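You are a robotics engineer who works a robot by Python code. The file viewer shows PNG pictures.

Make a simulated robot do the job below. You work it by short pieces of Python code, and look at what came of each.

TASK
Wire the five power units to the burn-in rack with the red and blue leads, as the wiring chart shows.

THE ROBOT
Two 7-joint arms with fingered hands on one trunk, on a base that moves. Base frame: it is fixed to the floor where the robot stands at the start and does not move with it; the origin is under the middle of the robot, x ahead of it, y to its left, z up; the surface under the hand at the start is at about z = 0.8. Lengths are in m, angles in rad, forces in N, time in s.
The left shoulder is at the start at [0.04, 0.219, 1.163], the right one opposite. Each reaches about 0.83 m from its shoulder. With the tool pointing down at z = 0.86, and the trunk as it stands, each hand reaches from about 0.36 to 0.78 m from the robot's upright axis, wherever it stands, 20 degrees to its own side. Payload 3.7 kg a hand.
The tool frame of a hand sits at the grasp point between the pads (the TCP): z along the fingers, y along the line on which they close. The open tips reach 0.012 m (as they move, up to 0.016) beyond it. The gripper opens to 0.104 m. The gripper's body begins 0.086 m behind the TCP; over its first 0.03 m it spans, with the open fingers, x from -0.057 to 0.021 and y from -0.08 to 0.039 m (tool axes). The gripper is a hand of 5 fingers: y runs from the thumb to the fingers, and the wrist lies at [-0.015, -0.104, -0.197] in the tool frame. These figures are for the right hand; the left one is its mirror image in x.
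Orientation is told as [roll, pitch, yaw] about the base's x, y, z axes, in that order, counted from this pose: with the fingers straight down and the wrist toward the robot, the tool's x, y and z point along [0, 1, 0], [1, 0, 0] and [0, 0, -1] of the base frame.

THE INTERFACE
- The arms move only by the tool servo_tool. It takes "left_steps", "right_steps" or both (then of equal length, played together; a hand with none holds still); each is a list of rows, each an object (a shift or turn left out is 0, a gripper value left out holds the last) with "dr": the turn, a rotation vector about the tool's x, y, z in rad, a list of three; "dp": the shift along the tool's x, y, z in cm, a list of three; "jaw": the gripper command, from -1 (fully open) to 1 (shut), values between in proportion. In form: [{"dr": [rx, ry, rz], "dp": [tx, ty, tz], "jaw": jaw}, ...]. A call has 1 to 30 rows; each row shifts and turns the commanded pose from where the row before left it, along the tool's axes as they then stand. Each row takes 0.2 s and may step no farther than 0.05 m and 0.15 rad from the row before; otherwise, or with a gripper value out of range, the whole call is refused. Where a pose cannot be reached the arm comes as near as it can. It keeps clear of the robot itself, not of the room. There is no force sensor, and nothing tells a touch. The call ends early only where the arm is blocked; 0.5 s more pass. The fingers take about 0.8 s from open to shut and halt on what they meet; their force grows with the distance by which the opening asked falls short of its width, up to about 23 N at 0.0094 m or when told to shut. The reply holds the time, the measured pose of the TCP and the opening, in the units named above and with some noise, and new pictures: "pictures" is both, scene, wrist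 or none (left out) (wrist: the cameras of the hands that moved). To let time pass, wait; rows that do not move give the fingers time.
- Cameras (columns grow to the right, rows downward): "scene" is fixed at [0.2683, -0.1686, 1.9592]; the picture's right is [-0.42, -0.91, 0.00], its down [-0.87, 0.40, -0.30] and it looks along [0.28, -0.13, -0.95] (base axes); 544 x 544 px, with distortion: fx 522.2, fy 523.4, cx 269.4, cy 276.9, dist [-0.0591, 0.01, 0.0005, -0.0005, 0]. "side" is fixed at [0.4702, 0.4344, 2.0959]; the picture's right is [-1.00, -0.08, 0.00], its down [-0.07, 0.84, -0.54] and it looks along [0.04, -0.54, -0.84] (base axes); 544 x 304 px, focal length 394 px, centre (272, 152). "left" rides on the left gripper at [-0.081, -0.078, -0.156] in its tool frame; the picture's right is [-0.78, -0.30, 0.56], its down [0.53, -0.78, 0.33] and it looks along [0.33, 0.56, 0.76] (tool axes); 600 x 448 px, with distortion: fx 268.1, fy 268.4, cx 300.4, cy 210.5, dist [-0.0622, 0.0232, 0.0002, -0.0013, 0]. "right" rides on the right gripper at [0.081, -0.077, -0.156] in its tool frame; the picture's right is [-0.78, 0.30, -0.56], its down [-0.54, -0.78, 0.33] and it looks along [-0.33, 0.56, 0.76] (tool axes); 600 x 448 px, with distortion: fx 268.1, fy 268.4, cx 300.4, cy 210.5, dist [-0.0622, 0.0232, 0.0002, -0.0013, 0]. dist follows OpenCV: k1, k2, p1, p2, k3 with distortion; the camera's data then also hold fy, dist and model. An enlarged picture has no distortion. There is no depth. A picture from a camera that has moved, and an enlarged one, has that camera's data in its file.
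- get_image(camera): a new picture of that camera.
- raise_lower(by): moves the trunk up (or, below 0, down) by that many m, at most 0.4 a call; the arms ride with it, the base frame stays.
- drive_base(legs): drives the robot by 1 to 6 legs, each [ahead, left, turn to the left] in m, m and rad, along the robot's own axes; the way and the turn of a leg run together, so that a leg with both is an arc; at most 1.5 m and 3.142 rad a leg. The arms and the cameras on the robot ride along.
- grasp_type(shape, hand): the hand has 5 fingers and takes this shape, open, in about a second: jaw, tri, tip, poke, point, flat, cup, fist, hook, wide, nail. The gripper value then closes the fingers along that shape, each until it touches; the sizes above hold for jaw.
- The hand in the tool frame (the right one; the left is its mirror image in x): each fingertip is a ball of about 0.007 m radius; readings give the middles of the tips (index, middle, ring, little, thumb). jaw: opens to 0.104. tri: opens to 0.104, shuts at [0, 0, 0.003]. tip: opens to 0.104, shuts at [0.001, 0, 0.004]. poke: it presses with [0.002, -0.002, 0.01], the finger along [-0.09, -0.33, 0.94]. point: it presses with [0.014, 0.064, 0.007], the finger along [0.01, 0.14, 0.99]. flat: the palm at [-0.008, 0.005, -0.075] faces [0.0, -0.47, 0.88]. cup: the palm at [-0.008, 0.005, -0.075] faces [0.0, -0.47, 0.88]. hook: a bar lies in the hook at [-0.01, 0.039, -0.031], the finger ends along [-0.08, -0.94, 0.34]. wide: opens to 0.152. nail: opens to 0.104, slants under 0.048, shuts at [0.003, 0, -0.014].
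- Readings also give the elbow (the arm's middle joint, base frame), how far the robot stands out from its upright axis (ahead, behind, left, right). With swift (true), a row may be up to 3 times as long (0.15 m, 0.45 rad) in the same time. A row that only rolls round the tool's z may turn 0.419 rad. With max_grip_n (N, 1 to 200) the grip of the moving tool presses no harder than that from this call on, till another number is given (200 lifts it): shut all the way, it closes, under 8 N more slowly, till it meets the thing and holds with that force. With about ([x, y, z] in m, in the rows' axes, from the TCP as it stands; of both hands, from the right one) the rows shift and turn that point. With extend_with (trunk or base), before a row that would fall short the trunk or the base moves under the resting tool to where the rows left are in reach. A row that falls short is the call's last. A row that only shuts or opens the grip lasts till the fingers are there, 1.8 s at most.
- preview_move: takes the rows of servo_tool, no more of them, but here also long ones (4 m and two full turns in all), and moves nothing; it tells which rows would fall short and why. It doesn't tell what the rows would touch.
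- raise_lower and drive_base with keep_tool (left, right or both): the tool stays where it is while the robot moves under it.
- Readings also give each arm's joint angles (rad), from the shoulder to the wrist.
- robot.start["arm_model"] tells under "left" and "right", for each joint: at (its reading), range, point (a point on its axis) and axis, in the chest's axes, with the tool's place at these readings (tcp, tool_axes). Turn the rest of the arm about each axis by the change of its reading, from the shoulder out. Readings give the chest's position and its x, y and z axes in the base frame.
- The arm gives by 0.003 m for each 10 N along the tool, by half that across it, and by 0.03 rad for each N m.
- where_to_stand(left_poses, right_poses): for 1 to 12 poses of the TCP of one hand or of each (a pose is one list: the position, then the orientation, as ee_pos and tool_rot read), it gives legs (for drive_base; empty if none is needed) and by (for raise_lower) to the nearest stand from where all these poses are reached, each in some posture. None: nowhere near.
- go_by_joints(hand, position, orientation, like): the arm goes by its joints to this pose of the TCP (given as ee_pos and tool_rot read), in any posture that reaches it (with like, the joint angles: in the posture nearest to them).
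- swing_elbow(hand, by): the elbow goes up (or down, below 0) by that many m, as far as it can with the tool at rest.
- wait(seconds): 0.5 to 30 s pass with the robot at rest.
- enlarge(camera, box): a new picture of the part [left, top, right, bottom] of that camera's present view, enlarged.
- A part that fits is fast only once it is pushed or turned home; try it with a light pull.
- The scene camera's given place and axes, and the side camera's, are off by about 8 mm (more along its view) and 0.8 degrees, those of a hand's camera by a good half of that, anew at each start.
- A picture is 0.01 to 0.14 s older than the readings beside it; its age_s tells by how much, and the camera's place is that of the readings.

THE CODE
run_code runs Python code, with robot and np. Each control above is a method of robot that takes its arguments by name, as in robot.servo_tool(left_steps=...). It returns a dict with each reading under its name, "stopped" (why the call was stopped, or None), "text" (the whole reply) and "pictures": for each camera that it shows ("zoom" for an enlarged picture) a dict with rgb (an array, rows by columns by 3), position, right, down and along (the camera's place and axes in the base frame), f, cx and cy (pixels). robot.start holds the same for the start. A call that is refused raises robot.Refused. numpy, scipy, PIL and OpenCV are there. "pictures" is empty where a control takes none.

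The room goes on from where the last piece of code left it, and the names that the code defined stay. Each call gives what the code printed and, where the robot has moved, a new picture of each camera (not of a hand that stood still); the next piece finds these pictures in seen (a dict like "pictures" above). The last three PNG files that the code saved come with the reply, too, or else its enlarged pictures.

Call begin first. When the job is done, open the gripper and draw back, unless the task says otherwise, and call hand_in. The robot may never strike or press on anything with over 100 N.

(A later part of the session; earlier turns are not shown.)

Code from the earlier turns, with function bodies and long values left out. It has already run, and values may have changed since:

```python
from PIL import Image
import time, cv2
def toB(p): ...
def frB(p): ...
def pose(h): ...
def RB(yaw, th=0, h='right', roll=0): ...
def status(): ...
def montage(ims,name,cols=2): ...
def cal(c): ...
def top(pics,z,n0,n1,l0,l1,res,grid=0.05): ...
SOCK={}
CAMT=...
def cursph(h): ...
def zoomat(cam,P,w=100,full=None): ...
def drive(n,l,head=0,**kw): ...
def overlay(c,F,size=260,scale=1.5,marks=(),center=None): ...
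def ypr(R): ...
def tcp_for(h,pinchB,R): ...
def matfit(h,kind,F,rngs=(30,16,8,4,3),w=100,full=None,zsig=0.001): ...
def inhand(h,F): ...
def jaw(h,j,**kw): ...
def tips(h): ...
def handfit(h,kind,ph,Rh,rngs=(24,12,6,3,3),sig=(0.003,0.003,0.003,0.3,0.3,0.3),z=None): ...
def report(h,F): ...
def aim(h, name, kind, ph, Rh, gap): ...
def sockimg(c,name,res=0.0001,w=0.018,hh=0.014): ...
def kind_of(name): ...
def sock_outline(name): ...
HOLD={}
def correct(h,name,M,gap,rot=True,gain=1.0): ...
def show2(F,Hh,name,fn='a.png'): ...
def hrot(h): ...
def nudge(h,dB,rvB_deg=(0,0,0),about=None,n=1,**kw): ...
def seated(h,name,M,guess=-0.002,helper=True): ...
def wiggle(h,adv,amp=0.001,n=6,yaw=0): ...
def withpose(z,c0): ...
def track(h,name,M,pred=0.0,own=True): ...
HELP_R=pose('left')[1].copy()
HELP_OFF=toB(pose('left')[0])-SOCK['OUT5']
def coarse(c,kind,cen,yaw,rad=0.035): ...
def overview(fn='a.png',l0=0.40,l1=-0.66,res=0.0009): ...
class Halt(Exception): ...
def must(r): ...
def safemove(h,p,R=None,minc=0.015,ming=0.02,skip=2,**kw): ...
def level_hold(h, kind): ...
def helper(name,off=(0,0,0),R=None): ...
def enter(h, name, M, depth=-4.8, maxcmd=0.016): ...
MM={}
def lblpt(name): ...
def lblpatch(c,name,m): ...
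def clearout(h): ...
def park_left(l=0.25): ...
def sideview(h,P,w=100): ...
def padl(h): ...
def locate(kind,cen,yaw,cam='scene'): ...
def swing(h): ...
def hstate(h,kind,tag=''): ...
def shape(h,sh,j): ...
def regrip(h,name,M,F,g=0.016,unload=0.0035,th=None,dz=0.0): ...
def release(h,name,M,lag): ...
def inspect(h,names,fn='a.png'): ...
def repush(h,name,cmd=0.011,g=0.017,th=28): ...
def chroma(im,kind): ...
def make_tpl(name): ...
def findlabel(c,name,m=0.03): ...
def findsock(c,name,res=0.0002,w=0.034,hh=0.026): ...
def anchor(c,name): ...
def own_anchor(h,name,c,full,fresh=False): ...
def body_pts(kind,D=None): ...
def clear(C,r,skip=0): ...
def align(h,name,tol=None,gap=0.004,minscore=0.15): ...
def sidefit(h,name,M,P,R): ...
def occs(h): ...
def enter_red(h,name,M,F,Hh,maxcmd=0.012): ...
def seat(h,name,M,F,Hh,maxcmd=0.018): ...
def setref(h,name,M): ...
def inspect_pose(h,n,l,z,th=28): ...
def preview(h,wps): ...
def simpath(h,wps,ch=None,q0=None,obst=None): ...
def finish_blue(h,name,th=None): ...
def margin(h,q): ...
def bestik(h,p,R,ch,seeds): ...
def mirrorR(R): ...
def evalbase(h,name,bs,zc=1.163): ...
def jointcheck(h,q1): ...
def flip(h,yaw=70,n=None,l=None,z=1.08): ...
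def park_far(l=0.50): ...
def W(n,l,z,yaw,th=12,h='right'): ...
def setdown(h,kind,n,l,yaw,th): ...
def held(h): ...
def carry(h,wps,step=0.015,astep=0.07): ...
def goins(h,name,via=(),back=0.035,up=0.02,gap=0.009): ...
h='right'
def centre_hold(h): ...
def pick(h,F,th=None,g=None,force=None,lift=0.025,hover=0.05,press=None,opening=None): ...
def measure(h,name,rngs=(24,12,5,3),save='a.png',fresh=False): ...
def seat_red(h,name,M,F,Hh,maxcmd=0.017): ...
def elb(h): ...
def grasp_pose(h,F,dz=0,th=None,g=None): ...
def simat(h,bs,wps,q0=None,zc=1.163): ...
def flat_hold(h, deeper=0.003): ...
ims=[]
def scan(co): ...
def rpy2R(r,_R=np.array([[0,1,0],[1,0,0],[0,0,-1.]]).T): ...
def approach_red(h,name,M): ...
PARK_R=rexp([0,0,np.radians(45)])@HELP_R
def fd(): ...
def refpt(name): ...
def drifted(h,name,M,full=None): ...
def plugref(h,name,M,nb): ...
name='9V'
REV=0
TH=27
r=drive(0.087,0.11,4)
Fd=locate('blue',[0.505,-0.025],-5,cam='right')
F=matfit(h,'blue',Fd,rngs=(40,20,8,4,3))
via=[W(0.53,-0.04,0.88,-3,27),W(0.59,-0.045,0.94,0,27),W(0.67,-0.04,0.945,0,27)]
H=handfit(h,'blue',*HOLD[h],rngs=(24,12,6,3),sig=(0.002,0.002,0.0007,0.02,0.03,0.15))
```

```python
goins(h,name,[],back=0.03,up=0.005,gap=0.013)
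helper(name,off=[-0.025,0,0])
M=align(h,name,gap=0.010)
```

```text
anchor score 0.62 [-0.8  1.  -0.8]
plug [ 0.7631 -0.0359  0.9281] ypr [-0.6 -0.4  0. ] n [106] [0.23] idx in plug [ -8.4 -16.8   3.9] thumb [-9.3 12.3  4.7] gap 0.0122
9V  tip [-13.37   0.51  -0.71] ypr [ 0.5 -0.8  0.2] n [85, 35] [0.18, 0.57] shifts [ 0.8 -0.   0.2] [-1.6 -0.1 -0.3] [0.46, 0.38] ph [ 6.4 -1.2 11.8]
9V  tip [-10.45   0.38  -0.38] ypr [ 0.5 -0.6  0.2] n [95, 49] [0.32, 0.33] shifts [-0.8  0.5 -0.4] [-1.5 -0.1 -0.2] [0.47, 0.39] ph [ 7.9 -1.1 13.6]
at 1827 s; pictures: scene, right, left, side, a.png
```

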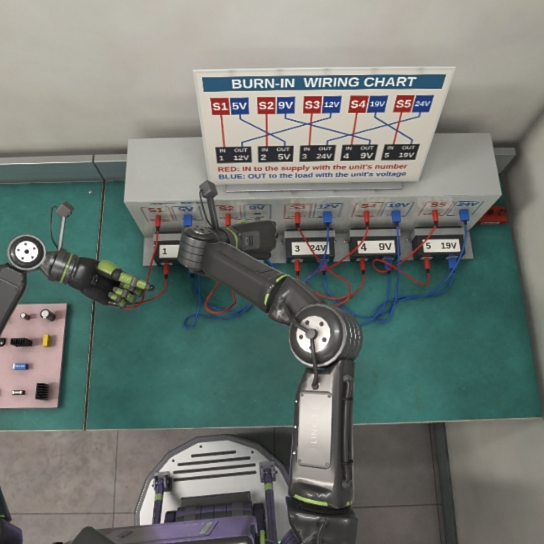

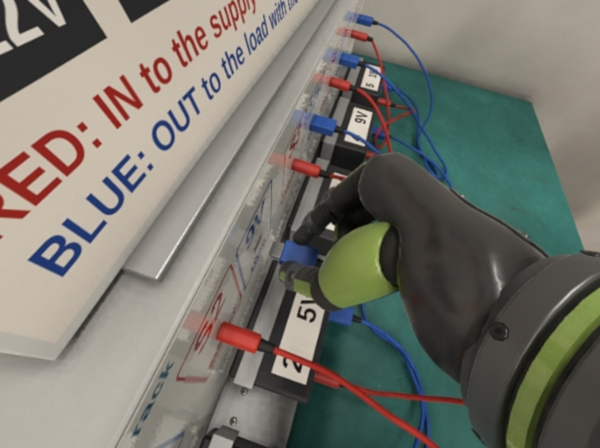

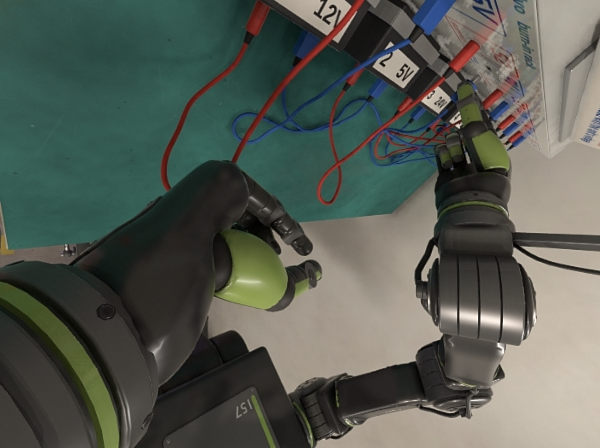

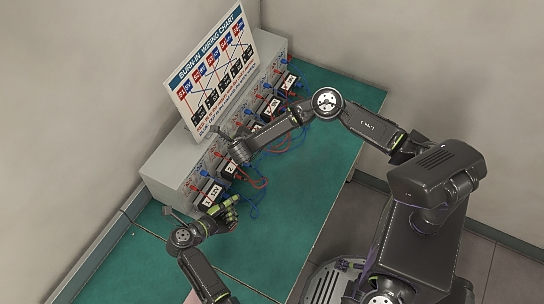

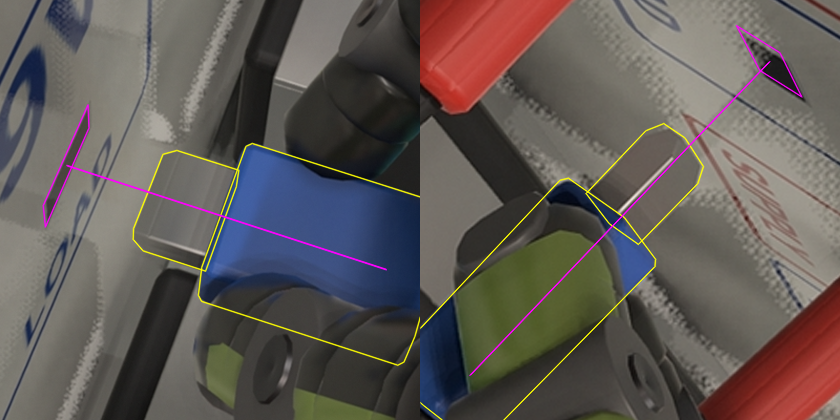

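```python
M=align(h,name,gap=0.005)
plugref(h,name,M,'S2')
F,Hh=enter(h,name,M)
```

```text
9V  tip [-10.43   0.3   -0.4 ] ypr [ 0.6 -0.7  0.3] n [93, 49] [0.34, 0.39] shifts [-0.8  0.4 -0.3] [-1.5 -0.1 -0.2] [0.48, 0.39] ph [ 7.9 -1.1 13.6]
9V  tip [-5.98  0.07 -0.02] ypr [ 0.9 -1.4  0.5] n [89, 42] [0.19, 0.4] shifts [-0.9  0.5 -0.4] [-0.7  0.4 -1.2] [0.4, 0.42] ph [ 8.3 -0.1 15.5]
  sh [-9.2 -0.   0. ] pitch -3.6 [55] drift [-0.  0. -0.] | own yaw 0.9 pad-sh [-12.5   0.3   5.9] [87] | tcp [764.7 -37.9 935.8] gap 0.0122
  sh [-7.7  0.1  0.1] pitch -2.6 [51] drift [-0.4  0.1  0.3] | own yaw -0.7 pad-sh [-9.8  0.1  5.9] [87] | tcp [767.1 -36.8 937.3] gap 0.0118
  sh [-6.6  0.2  0.3] pitch -1.8 [47] drift [-0.7  0.2  0.5] | own yaw -1.3 pad-sh [-10.7  -1.2   5.6] [100] | tcp [767.3 -38.5 938.3] gap 0.0112
  sh [-5.2  0.3  0.3] pitch -2.7 [47] drift [-0.9  0.2  0.9] | own yaw -0.4 pad-sh [-8.6  0.7  5.1] [83] | tcp [770.1 -36.8 936.6] gap 0.0112
  sh [-4.4  0.4  0.5] pitch -2.2 [44] drift [-1.2  0.3  1.1] | own yaw 1.1 pad-sh [-7.7  1.7  4.5] [87] | tcp [772.1 -35.8 937. ] gap 0.0113
at 1831 s; pictures: scene, right, side, a.png
```

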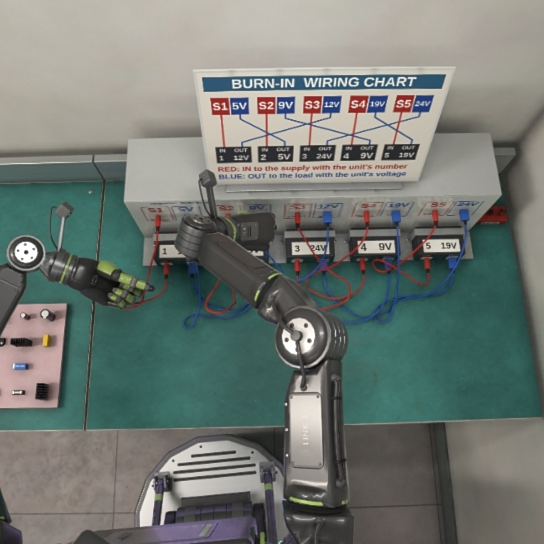

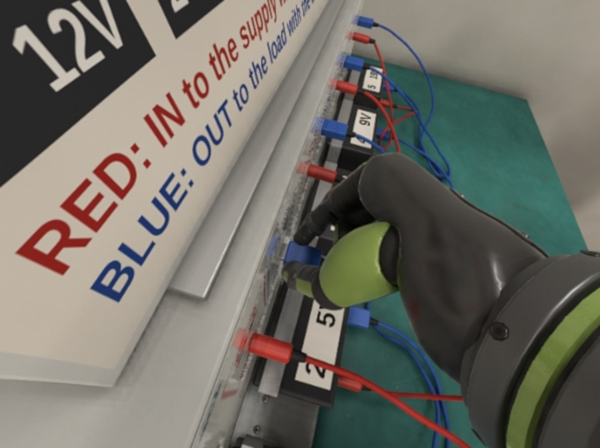

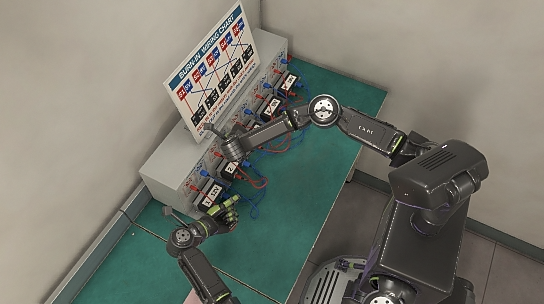

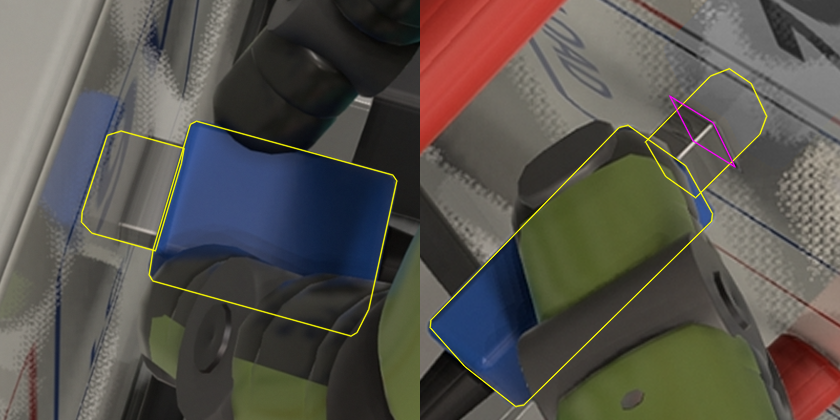

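```python
print(toB(M['d0']))
F,Hh=regrip(h,name,M,F,g=0.017,th=28,dz=0.0015+toB(M['d0'])[2])
F,Hh,lag=seat(h,name,M,F,Hh)
```

```text
[-0.0009  0.0005 -0.0004]
  sh [-4.4  0.4  0.4] pitch -3.1 [60] drift [-0.2  0.   0.2] | own yaw -0.9 pad-sh [-16.7   0.1   1.5] [203] | tcp [763.8 -38.7 932.9] gap 0.0285
  sh [-4.5  0.5  0.4] pitch -2.6 [65] drift [ 0.1  0.  -0.1] | own yaw -1.6 pad-sh [-16.4  -0.3   1.1] [118] | tcp [764.  -39.  932.6] gap 0.0125
  sh [-4.4  0.5  0.6] pitch -1.9 [63] drift [-0.8  0.2  0.6] | own yaw -0.3 pad-sh [-14.7  -0.7   0.7] [117] | tcp [766.1 -38.4 933. ] gap 0.0109
  sh [-4.4  0.6  0.8] pitch -1.6 [59] drift [-1.   0.2  0.9] | own yaw 2.0 pad-sh [-13.8   0.2   0.8] [109] | tcp [766.6 -37.4 933.7] gap 0.0109
  sh [-2.9  0.6  0.9] pitch -0.3 [60] drift [-0.7  0.2  0.6] | own yaw 3.9 pad-sh [-13.2  -1.6   1.1] [115] | tcp [768.2 -39.  933.9] gap 0.0113
  sh [-0.6  0.7  0.7] pitch -1.8 [63] drift [-0.7  0.1  0.7] | own yaw 1.0 pad-sh [-13.9  -0.5   1.7] [109] | tcp [771.  -37.  934.5] gap 0.0114
  sh [-0.1  0.8  0.9] pitch -0.4 [65] drift [-1.1  0.3  0.9] | own yaw 0.8 pad-sh [-14.    0.6   1.9] [83] | tcp [770.5 -36.3 934.8] gap 0.011
  sh [-0.1  0.8  0.9] pitch -0.1 [63] drift [-1.4  0.3  1.2] | own yaw -0.1 pad-sh [-16.6   1.4   1.5] [94] | tcp [771.7 -35.9 934.3] gap 0.011
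cmd 0.014 lag 9.6
at 1839 s; pictures: scene, right, side, b.png
```

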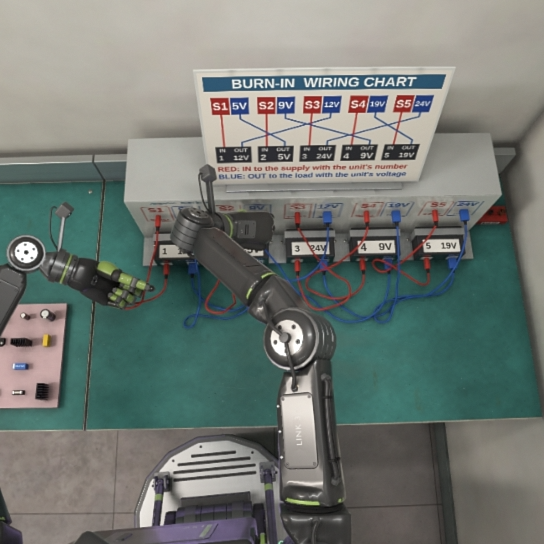

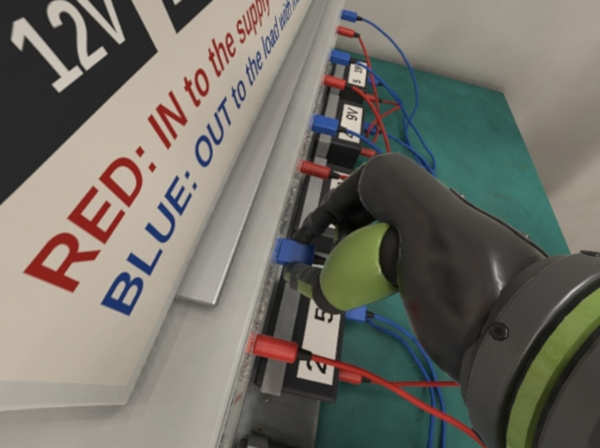

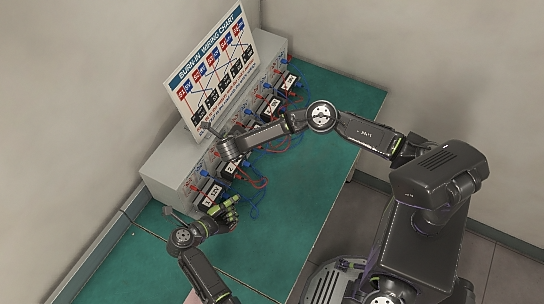

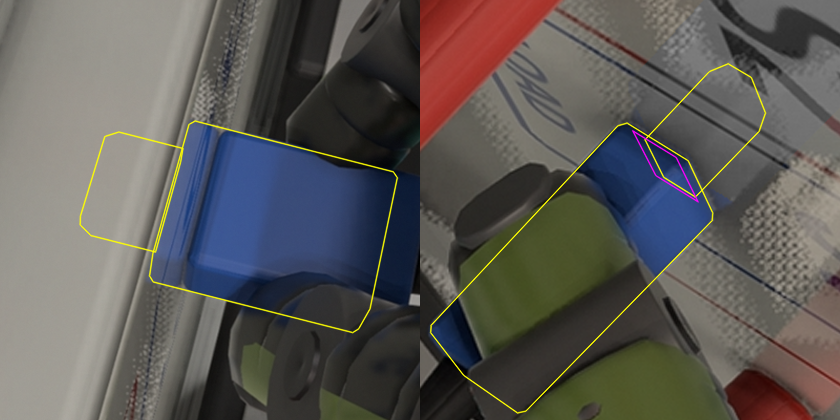

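```python
release(h,name,M,lag)
clearout(h)
safemove('left',frB([0.52,0.55,1.12]),PARK_R,skip=0)
COL=[('IN1','OUT1','S1','5V'),('IN2','OUT2','S2','9V'),('IN3','OUT3','S3','12V'),('IN4','OUT4','S4','19V'),('IN5','OUT5','S5','24V')]
INS={}
def shot(nm):
    s=SOCK[nm]; z=zoomat(h,frB(s-[0.008,0,0])); im=top([z],s[2],s[0]-0.03,s[0]+0.008,s[1]+0.016,s[1]-0.016,0.000125,0); cv2.putText(im,nm,(5,20),0,0.6,(255,255,0),1); INS[nm]=im
def inscol(i):
    c=COL[i]; l=SOCK[c[0]][1]-0.035
    inspect_pose(h,0.755,l,1.19); shot(c[2]); shot(c[3])
    inspect_pose(h,0.697,l,1.19); shot(c[0]); shot(c[1]); print(c,'elbow',elb(h))
for i in (1,0,2): inscol(i)
montage([INS[n] for i in (0,1,2) for n in COL[i]],'a.png',4)
```

```text
('IN2', 'OUT2', 'S2', '9V') elbow [ 0.425 -0.214  1.264]
('IN1', 'OUT1', 'S1', '5V') elbow [ 0.452 -0.086  1.229]
('IN3', 'OUT3', 'S3', '12V') elbow [ 0.371 -0.319  1.232]
at 1855 s; pictures: scene, right, left, side, a.png
```

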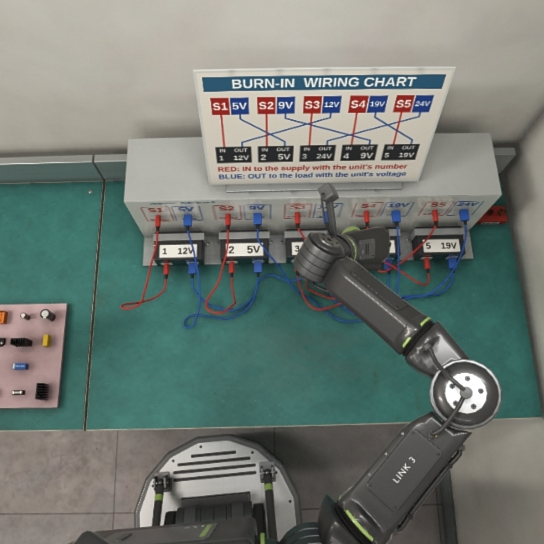

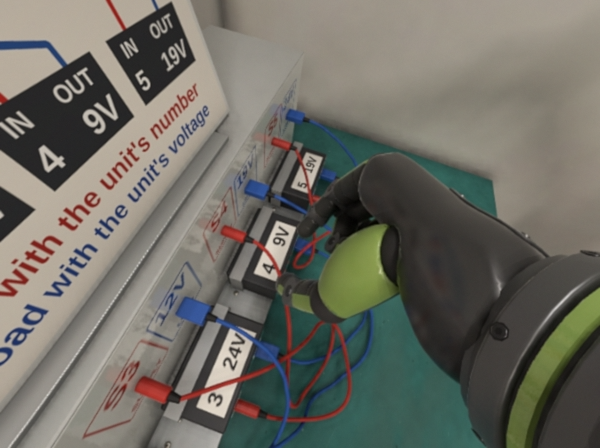

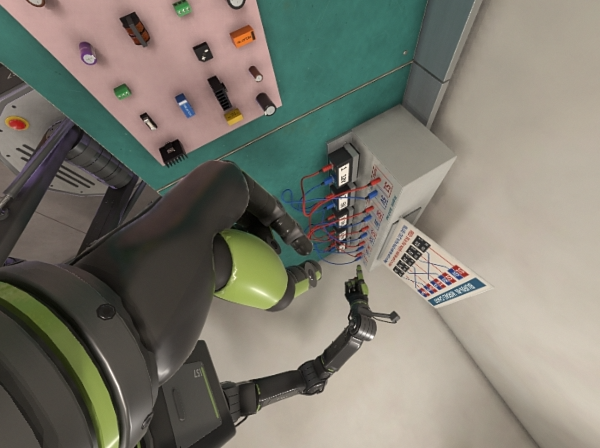

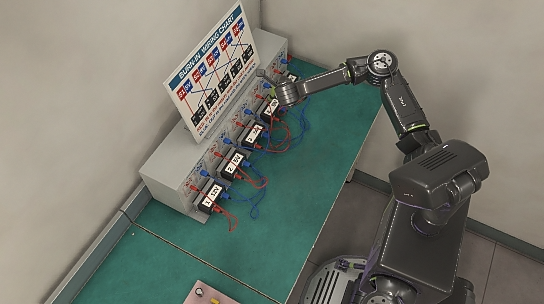

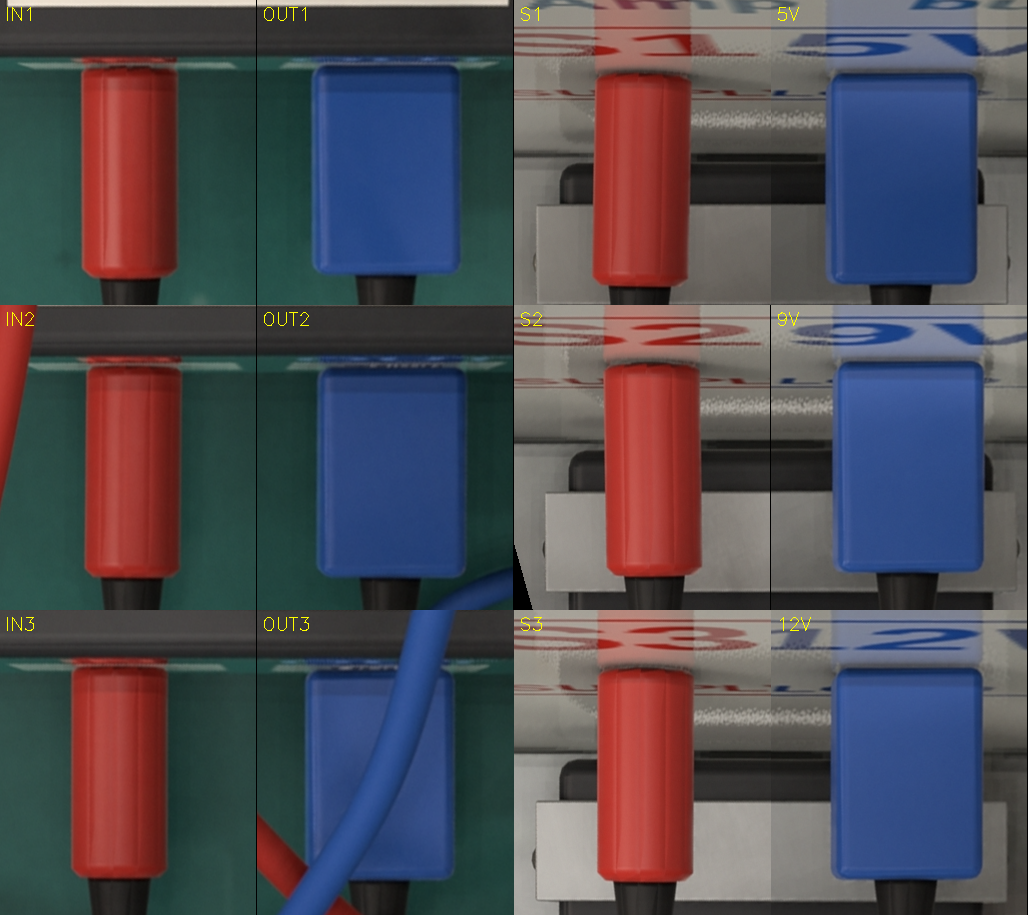

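```python
def ipose(n,l,z,th=28):
    R=RB(0,th,h); return frB([n,l,z])-R@CAMT[h][0],R
wq=[ipose(0.697,-0.16,1.19),ipose(0.697,-0.30,1.19),ipose(0.755,-0.30,1.19),ipose(0.755,-0.43,1.19),ipose(0.697,-0.43,1.19)]
for bs in [(0.086,0.108,4.2),(0.10,0.03,0)]:
    print(bs); simat(h,bs,wq)
```

```text
(0.086, 0.108, 4.2)
    [ 0.7  -0.24  1.01] (0.093, 'rack') err 0.0 margin 0.43 [ 1.92  0.86 -2.02  1.61 -2.12  1.58 -0.57] elb [ 0.37 -0.32  1.23]
    [ 0.7  -0.38  1.01] (0.093, 'rack') err 0.0 margin 0.5 [ 1.95  1.09 -2.06  1.46 -2.18  1.36 -0.87] elb [ 0.32 -0.37  1.22]
    [ 0.76 -0.38  1.01] (0.0447, 'rack') err 0.0 margin 0.52 [ 1.86  0.9  -2.04  1.14 -2.09  1.26 -0.96] elb [ 0.36 -0.33  1.22]
    [ 0.76 -0.51  1.01] (0.0447, 'rack') err 0.0001 margin 0.32 [ 1.76  0.9  -2.    0.67 -1.94  1.01 -1.38] elb [ 0.37 -0.33  1.2 ]
    [ 0.7  -0.51  1.01] (0.0675, 'rack') err 0.0002 margin 0.5 [ 1.92  1.16 -2.06  1.11 -2.1   1.1  -1.21] elb [ 0.3  -0.38  1.2 ]
(0.1, 0.03, 0)
    [ 0.7  -0.24  1.01] (0.093, 'rack') err 0.0 margin 0.34 [ 1.88  0.59 -1.96  1.59 -2.04  1.66 -0.44] elb [ 0.4  -0.35  1.24]
    [ 0.7  -0.38  1.01] (0.093, 'rack') err 0.0 margin 0.47 [ 1.92  0.89 -2.03  1.57 -2.14  1.48 -0.68] elb [ 0.34 -0.42  1.23]
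    [ 0.76 -0.38  1.01] (0.0447, 'rack') err 0.0 margin 0.56 [ 1.85  0.73 -2.01  1.25 -2.09  1.38 -0.8 ] elb [ 0.38 -0.38  1.22]
    [ 0.76 -0.51  1.01] (0.0447, 'rack') err 0.0 margin 0.48 [ 1.82  0.85 -2.01  1.   -2.06  1.17 -1.09] elb [ 0.36 -0.41  1.21]
    [ 0.7  -0.51  1.01] (0.0675, 'rack') err 0.0 margin 0.52 [ 1.92  1.05 -2.05  1.35 -2.15  1.26 -0.98] elb [ 0.31 -0.45  1.21]
at 1855 s; pictures: none, as the robot has not moved
```

```python
safemove(h,*wq[1]); shot('IN4'); shot('OUT4')
safemove(h,*wq[2]); shot('S4'); shot('19V'); print(elb(h))
safemove(h,*wq[3]); shot('S5'); shot('24V'); print(elb(h))
safemove(h,*wq[4]); shot('IN5'); shot('OUT5'); print(elb(h))
montage([INS[n] for i in (3,4) for n in COL[i]],'a.png',4)
```

```text
[ 0.365 -0.33   1.214]
[ 0.361 -0.334  1.195]
[ 0.297 -0.383  1.202]
at 1860 s; pictures: scene, right, side, a.png
```

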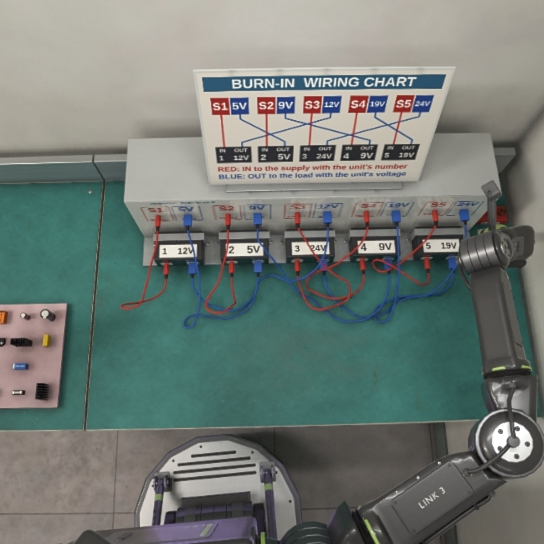

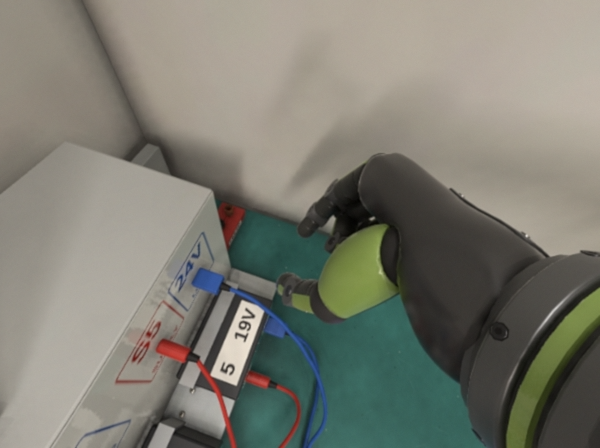

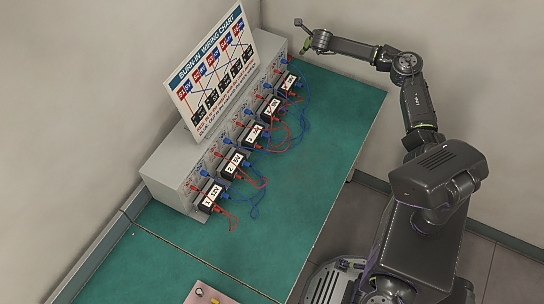

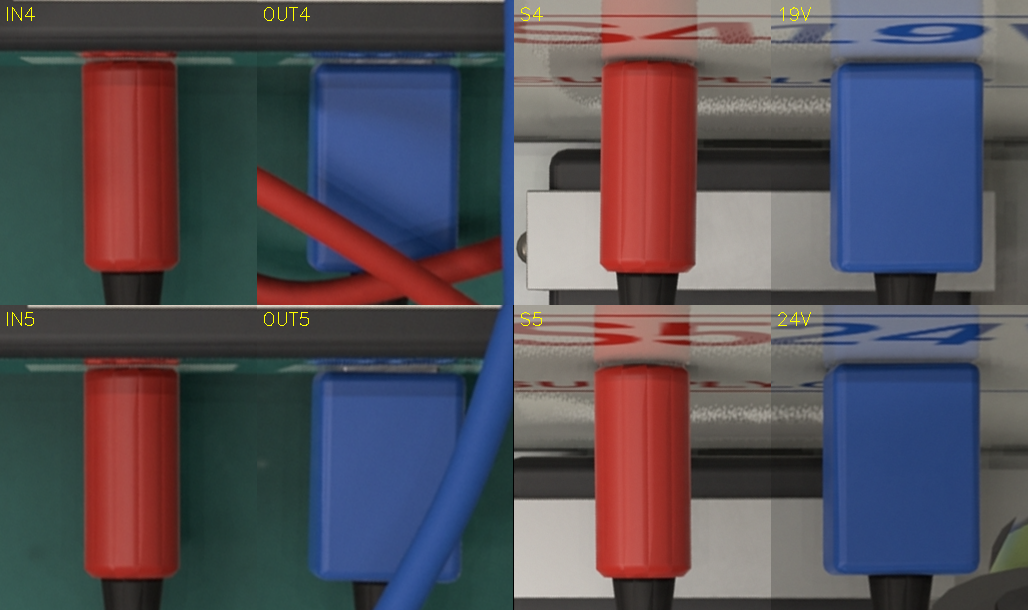

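```python
GAPS={}
def fine(nm,dl=-0.02,n=0.703,z=1.16):
    s=SOCK[nm]; safemove(h,*ipose(n,s[1]+dl,z)); ims=[]
    for k in range(3):
        zz=zoomat(h,frB(s)); ims.append(top([zz],s[2]+0.003,s[0]-0.006,s[0]+0.004,s[1]+0.014,s[1]-0.014,0.00004,0).astype(float))
    im=np.mean(ims,0).astype(np.uint8); cv2.putText(im,nm,(5,20),0,0.6,(255,255,0),1); GAPS[nm]=im; print(nm,toB(cal(zz)['position']),elb(h))
fine('OUT5',dl=0.05)
for nm in ('OUT4','OUT3','OUT2','OUT1'): fine(nm,dl=0.04)
montage([GAPS['OUT%d'%i] for i in range(1,6)],'a.png',1)
```

```text
OUT5 [ 0.7054 -0.4324  1.1601] [ 0.308 -0.377  1.196]
OUT4 [ 0.7018 -0.2873  1.1614] [ 0.327 -0.363  1.204]
OUT3 [ 0.7039 -0.1415  1.162 ] [ 0.385 -0.31   1.222]
OUT2 [0.7014 0.01   1.1616] [ 0.438 -0.207  1.221]
OUT1 [0.7036 0.161  1.1611] [ 0.454 -0.07   1.208]
at 1867 s; pictures: scene, right, side, a.png
```

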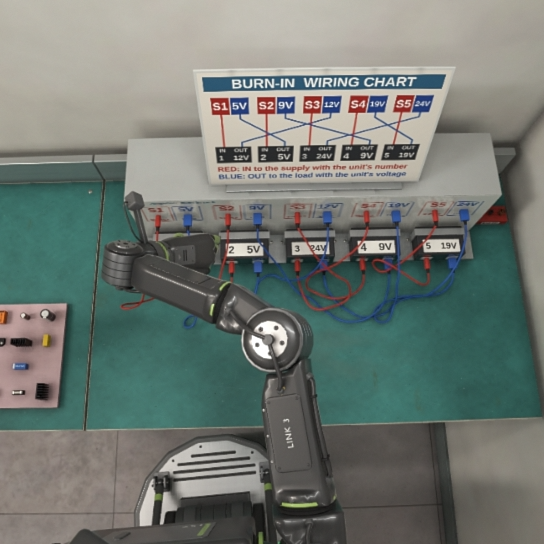

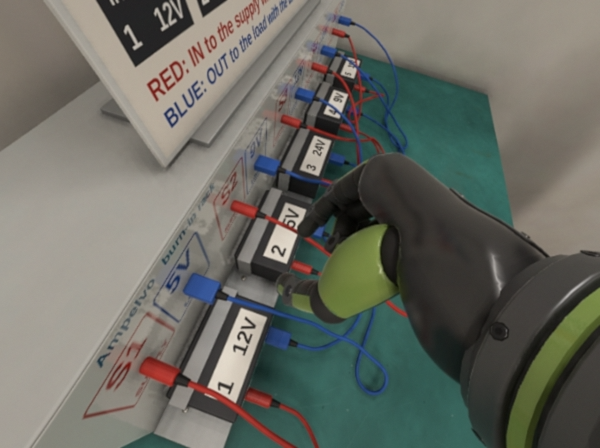

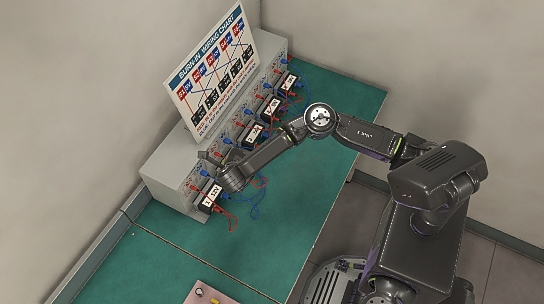

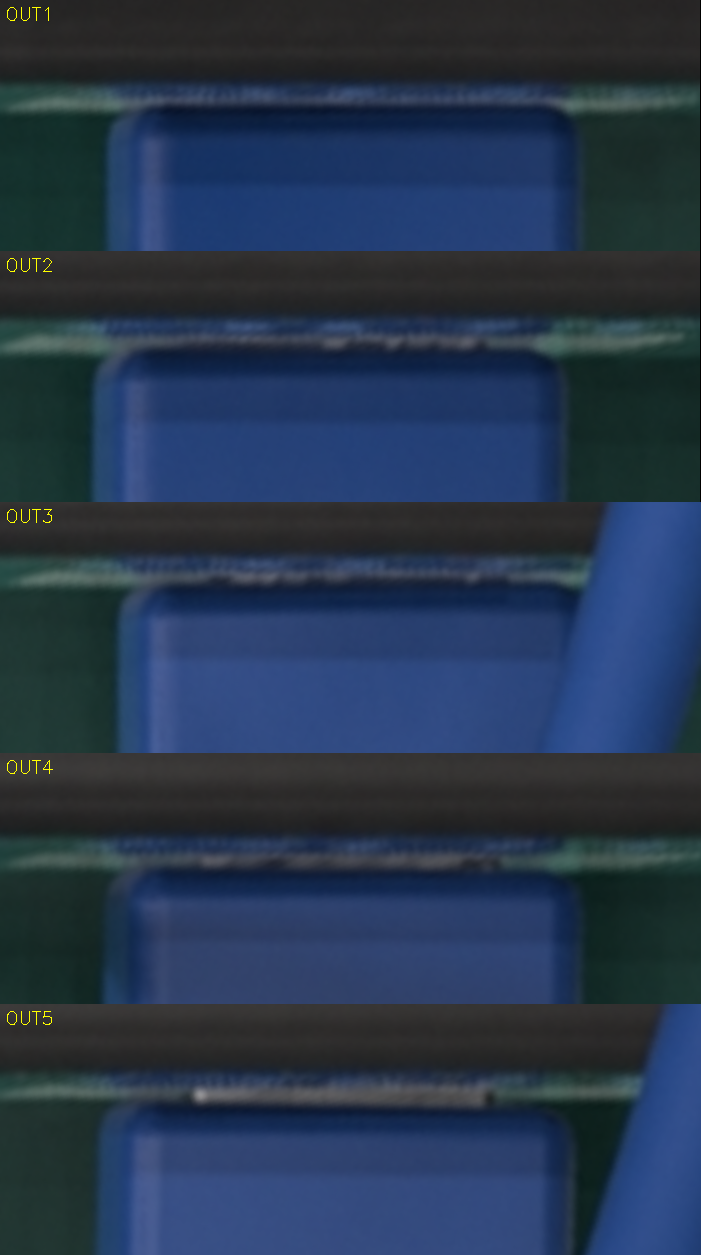

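```python
import linecache
def fineU(nm,dl=0.035,n=0.776,z=1.215):
    s=SOCK[nm]; safemove(h,*ipose(n,s[1]+dl,z),skip=0); ims=[]
    for k in range(3):
        zz=zoomat(h,frB(s)); ims.append(top([zz],s[2]+0.003,s[0]-0.006,s[0]+0.004,s[1]+0.014,s[1]-0.014,0.00004,0).astype(float))
    im=np.mean(ims,0).astype(np.uint8); cv2.putText(im,nm,(5,20),0,0.6,(255,255,0),1); GAPS[nm]=im; print(nm,toB(cal(zz)['position']),elb(h),clear(*cursph(h)))
safemove(h,*ipose(0.72,0.15,1.215))
U=('5V','9V','12V','19V')
for nm in U: fineU(nm)
simpath(h,[ipose(0.776,SOCK['24V'][1]+0.07,1.215)])
montage([GAPS[n] for n in U],'a.png',1)
```

```text
5V [0.7758 0.1521 1.2191] [ 0.442 -0.012  1.203] (0.041, 'rack')
9V [ 0.778  -0.0015  1.2151] [ 0.449 -0.172  1.218] (0.0383, 'rack')
12V [ 0.7765 -0.1484  1.2161] [ 0.411 -0.268  1.217] (0.038, 'rack')
19V [ 0.7763 -0.2979  1.2162] [ 0.38  -0.315  1.206] (0.0401, 'rack')
    [ 0.78 -0.5   1.04] (0.0522, 'chart') 0.53 0.0002 [ 1.71  0.79 -1.78  0.48 -2.03  1.07 -1.5 ]
at 1876 s; pictures: scene, right, side, a.png
```

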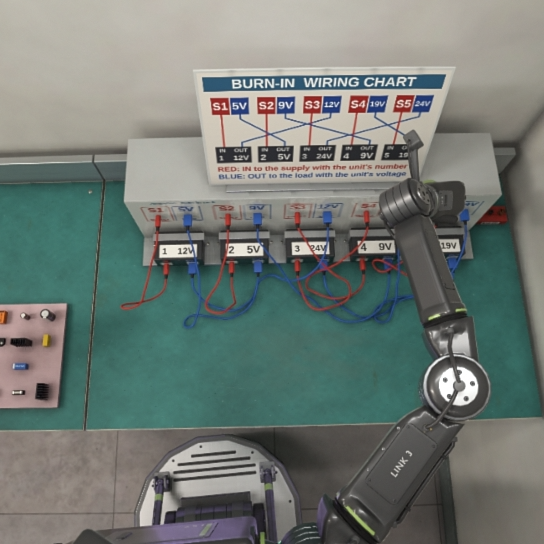

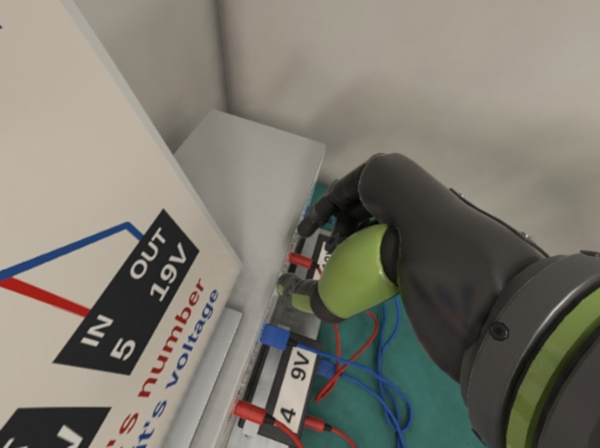

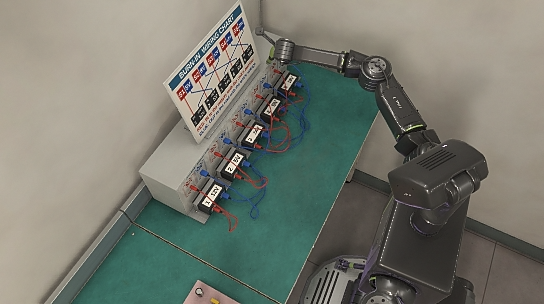

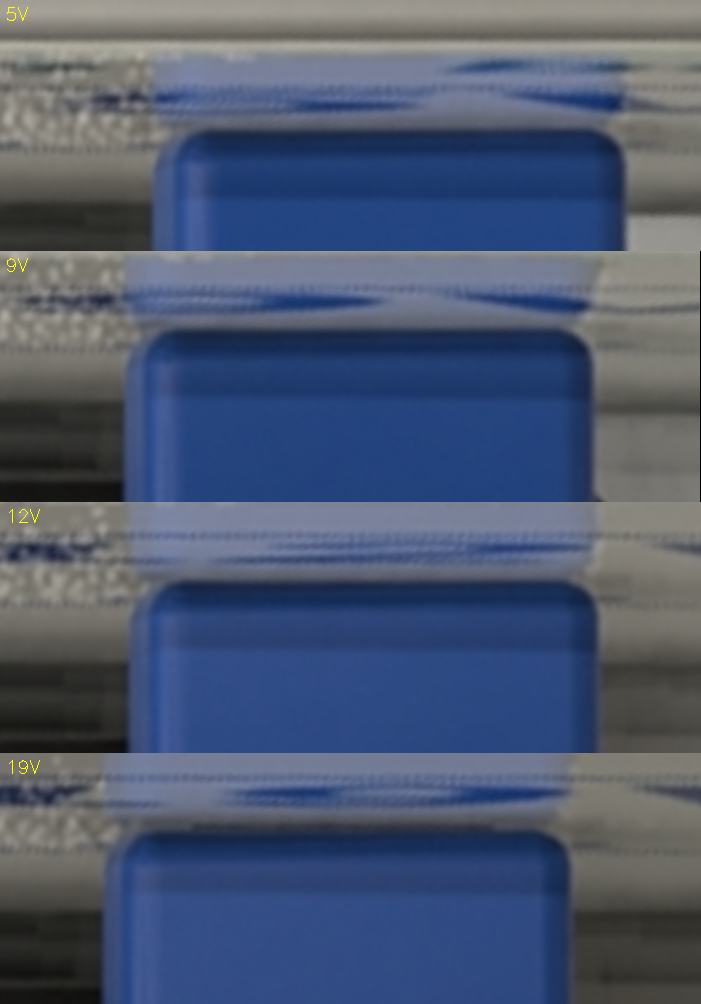

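```python
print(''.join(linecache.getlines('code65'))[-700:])
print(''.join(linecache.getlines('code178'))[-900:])
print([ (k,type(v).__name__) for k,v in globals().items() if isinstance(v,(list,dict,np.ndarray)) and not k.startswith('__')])
print([np.shape(x) for x in ims] if isinstance(ims,list) else None)
print(list(MM.keys()))
```

```text
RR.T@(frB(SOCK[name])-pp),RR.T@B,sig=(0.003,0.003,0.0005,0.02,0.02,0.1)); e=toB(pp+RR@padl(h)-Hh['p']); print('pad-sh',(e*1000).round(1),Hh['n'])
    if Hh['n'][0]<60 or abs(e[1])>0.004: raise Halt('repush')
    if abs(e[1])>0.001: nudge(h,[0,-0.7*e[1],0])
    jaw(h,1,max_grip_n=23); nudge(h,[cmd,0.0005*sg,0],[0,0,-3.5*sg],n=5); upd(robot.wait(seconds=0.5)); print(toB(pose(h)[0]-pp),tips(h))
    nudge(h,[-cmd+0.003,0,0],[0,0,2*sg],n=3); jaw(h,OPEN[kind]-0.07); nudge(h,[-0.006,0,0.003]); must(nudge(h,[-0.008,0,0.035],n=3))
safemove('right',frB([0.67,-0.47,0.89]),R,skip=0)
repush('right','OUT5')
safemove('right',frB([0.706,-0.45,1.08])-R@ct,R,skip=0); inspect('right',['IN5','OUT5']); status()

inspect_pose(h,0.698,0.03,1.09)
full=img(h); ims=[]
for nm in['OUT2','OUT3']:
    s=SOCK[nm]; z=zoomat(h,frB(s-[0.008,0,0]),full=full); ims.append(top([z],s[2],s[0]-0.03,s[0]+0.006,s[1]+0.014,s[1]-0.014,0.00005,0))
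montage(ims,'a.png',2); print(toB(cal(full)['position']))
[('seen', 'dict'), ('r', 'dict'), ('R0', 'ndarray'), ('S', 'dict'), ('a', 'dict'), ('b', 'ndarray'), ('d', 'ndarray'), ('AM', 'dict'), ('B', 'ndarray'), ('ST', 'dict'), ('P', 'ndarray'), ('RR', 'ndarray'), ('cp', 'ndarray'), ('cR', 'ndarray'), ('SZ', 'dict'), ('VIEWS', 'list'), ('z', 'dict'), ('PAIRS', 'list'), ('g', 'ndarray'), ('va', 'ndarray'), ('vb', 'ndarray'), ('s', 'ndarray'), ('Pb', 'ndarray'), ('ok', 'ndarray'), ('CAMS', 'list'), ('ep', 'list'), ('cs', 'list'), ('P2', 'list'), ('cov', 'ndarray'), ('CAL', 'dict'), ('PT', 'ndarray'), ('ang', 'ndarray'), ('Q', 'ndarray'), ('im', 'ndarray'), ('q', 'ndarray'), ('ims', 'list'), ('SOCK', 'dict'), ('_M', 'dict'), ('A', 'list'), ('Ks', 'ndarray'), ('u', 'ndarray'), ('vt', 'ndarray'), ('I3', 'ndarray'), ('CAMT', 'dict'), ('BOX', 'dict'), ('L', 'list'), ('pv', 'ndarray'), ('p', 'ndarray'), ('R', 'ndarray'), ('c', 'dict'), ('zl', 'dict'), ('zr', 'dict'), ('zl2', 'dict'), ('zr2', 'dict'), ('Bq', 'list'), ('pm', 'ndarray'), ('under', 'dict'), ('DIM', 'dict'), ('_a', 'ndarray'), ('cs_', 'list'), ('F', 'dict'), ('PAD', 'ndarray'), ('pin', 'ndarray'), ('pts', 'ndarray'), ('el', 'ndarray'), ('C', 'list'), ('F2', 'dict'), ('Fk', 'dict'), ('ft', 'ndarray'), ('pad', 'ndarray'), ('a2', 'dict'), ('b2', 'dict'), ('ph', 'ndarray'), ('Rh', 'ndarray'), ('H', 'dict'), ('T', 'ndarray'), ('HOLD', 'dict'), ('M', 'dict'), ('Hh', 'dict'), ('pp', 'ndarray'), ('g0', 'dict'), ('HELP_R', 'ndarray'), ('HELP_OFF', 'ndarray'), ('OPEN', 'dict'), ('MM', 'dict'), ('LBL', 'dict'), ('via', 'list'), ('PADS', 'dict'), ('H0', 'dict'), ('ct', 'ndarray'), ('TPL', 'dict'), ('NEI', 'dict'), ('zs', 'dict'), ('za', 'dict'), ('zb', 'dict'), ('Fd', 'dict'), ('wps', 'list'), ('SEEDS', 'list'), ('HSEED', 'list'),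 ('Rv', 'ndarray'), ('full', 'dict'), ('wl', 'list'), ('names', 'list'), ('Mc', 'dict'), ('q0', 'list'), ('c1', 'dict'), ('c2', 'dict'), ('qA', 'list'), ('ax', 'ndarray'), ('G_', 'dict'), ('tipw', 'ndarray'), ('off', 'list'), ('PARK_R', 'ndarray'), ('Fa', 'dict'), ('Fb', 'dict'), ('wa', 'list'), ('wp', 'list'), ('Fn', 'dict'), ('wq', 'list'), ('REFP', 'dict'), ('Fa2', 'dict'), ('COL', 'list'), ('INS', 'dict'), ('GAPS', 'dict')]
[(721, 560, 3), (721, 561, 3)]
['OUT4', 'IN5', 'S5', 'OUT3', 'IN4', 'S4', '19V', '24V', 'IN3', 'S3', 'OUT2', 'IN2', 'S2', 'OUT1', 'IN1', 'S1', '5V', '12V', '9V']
at 1876 s; pictures: none, as the robot has not moved
```

```python
old=[cv2.resize(x[:200],(700,250),interpolation=cv2.INTER_CUBIC) for x in ims]
for o,t in zip(old,('OUT2 old','OUT3 old')): cv2.putText(o,t,(5,20),0,0.6,(255,255,0),1)
new=[cv2.resize(GAPS[n],(700,250)) for n in ('OUT2','OUT3')]
montage([old[0],new[0],old[1],new[1]],'a.png',1)
```

```text
at 1876 s; pictures: a.png
```

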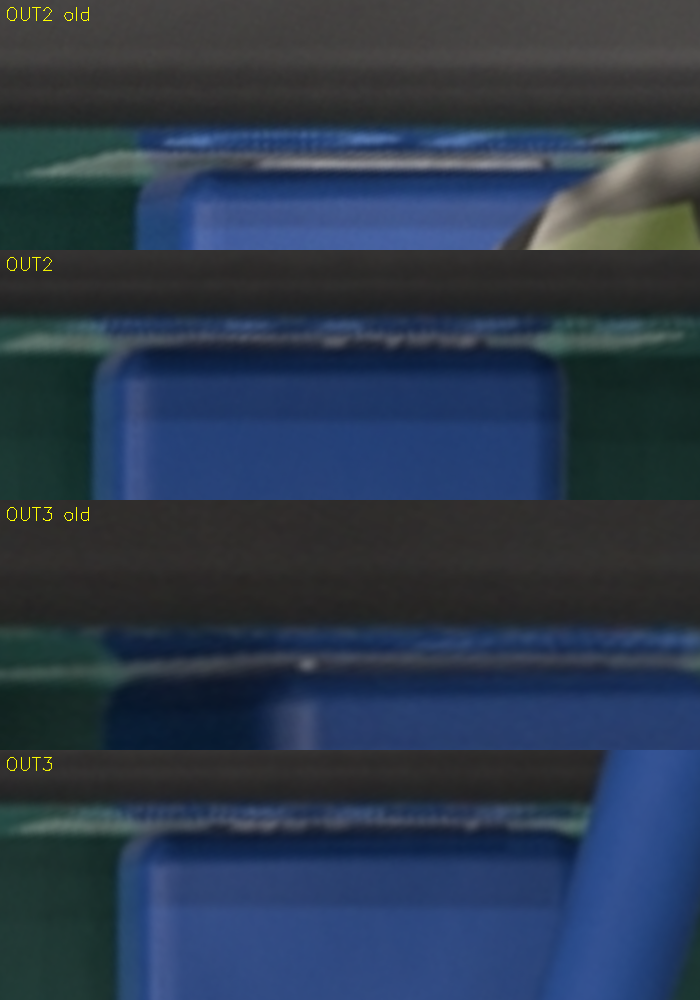

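```python
safemove(h,*ipose(0.66,-0.33,1.20))
Rr=RB(-1,28,h); pr=tcp_for(h,SOCK['OUT5']+[-0.017,0,0.001],Rr)
wq=[pose(h),(pr+frB([-0.06,0,0.16]),Rr),(pr+frB([-0.04,0,0.07]),Rr),(pr,Rr),(pr+frB([0.012,0,0]),Rr)]
for bs in [(0.086,0.108,4.2),(0.12,0.0,0),(0.13,-0.08,0),(0.12,-0.15,0)]:
    print(bs); simat(h,bs,wq)
zs=zoomat('side',frB([0.69,-0.42,0.86]),100); zc=zoomat('scene',frB([0.69,-0.42,0.86]),130); zr=zoomat(h,frB([0.69,-0.45,0.86]),220)
Image.fromarray(zs['rgb']).save('a.png'); Image.fromarray(zr['rgb']).save('b.png'); print(SOCK['OUT5'])
```

```text
(0.086, 0.108, 4.2)
    [ 0.66 -0.41  1.03] (0.1318, 'rack') err 0.0001 margin 0.47 [ 1.85  1.26 -1.84  1.58 -2.27  1.44 -0.98] elb [ 0.27 -0.39  1.19]
    [ 0.63 -0.49  0.99] (0.1297, 'wall') err 0.0 margin 0.51 [ 1.81  1.4  -1.87  1.5  -2.29  1.26 -1.07] elb [ 0.24 -0.41  1.18]
    [ 0.65 -0.49  0.9 ] (0.0862, 'units') err 0.0 margin 0.54 [ 1.62  1.29 -1.97  1.36 -2.33  1.05 -0.89] elb [ 0.27 -0.4   1.16]
    [ 0.69 -0.49  0.83] (0.0137, 'units') err 0.0 margin 0.5 [ 1.44  1.06 -2.    1.04 -2.27  0.86 -0.82] elb [ 0.33 -0.36  1.13]
    [ 0.7  -0.49  0.83] (0.0023, 'units') err 0.0002 margin 0.47 [ 1.43  1.02 -1.99  0.97 -2.23  0.84 -0.85] elb [ 0.34 -0.35  1.13]
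(0.12, 0.0, 0)
    [ 0.66 -0.41  1.03] (0.1088, 'wall') err 0.0 margin 0.34 [ 1.84  1.07 -1.83  1.83 -2.23  1.66 -0.69] elb [ 0.32 -0.49  1.2 ]
    [ 0.63 -0.49  0.99] (0.0803, 'wall') err 0.0 margin 0.34 [ 1.8   1.28 -1.87  1.84 -2.31  1.51 -0.77] elb [ 0.27 -0.51  1.18]
    [ 0.65 -0.49  0.9 ] (0.0824, 'wall') err 0.0 margin 0.4 [ 1.62  1.18 -1.95  1.71 -2.41  1.33 -0.61] elb [ 0.3  -0.5   1.16]
    [ 0.69 -0.49  0.83] (0.0137, 'units') err 0.0 margin 0.43 [ 1.47  0.99 -1.98  1.43 -2.43  1.16 -0.54] elb [ 0.35 -0.47  1.14]
    [ 0.7  -0.49  0.83] (0.0023, 'units') err 0.0001 margin 0.45 [ 1.47  0.96 -1.98  1.37 -2.41  1.15 -0.56] elb [ 0.36 -0.47  1.14]
(0.13, -0.08, 0)
    [ 0.66 -0.41  1.03] (0.0592, 'wall') err 0.0002 margin 0.2 [ 1.82  0.91 -1.8   1.91 -2.17  1.8  -0.49] elb [ 0.37 -0.54  1.21]
    [ 0.63 -0.49  0.99] (0.0166, 'wall') err 0.0 margin 0.26 [ 1.79  1.15 -1.86  1.99 -2.28  1.68 -0.57] elb [ 0.32 -0.58  1.19]
    [ 0.65 -0.49  0.9 ] (0.0191, 'wall') err 0.0 margin 0.33 [ 1.61  1.06 -1.94  1.85 -2.4   1.52 -0.43] elb [ 0.34 -0.56  1.16]
    [ 0.69 -0.49  0.83] (0.0137, 'units') err 0.0 margin 0.42 [ 1.47  0.9  -1.97  1.59 -2.44  1.35 -0.38] elb [ 0.38 -0.53  1.14]
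    [ 0.7  -0.49  0.83] (0.0023, 'units') err 0.0001 margin 0.43 [ 1.47  0.87 -1.97  1.53 -2.43  1.33 -0.41] elb [ 0.39 -0.53  1.13]
(0.12, -0.15, 0)
    [ 0.66 -0.41  1.03] (0.0368, 'wall') err 0.0 margin 0.13 [ 1.8   0.71 -1.77  1.85 -2.11  1.88 -0.37] elb [ 0.41 -0.56  1.22]
    [ 0.63 -0.49  0.99] (-0.0192, 'wall') err 0.0 margin 0.22 [ 1.77  0.95 -1.84  1.98 -2.21  1.79 -0.41] elb [ 0.36 -0.61  1.2 ]
    [ 0.65 -0.49  0.9 ] (-0.0163, 'wall') err 0.0 margin 0.33 [ 1.59  0.88 -1.92  1.85 -2.35  1.63 -0.31] elb [ 0.38 -0.6   1.16]
    [ 0.69 -0.49  0.83] (0.0031, 'wall') err 0.0 margin 0.46 [ 1.46  0.74 -1.95  1.58 -2.4   1.47 -0.3 ] elb [ 0.4  -0.57  1.13]
    [ 0.7  -0.49  0.83] (0.0023, 'units') err 0.0001 margin 0.47 [ 1.45  0.72 -1.94  1.52 -2.39  1.45 -0.32] elb [ 0.41 -0.56  1.13]
[ 0.7118 -0.4857  0.8274]
at 1878 s; pictures: scene, right, side, a.png, b.png
```

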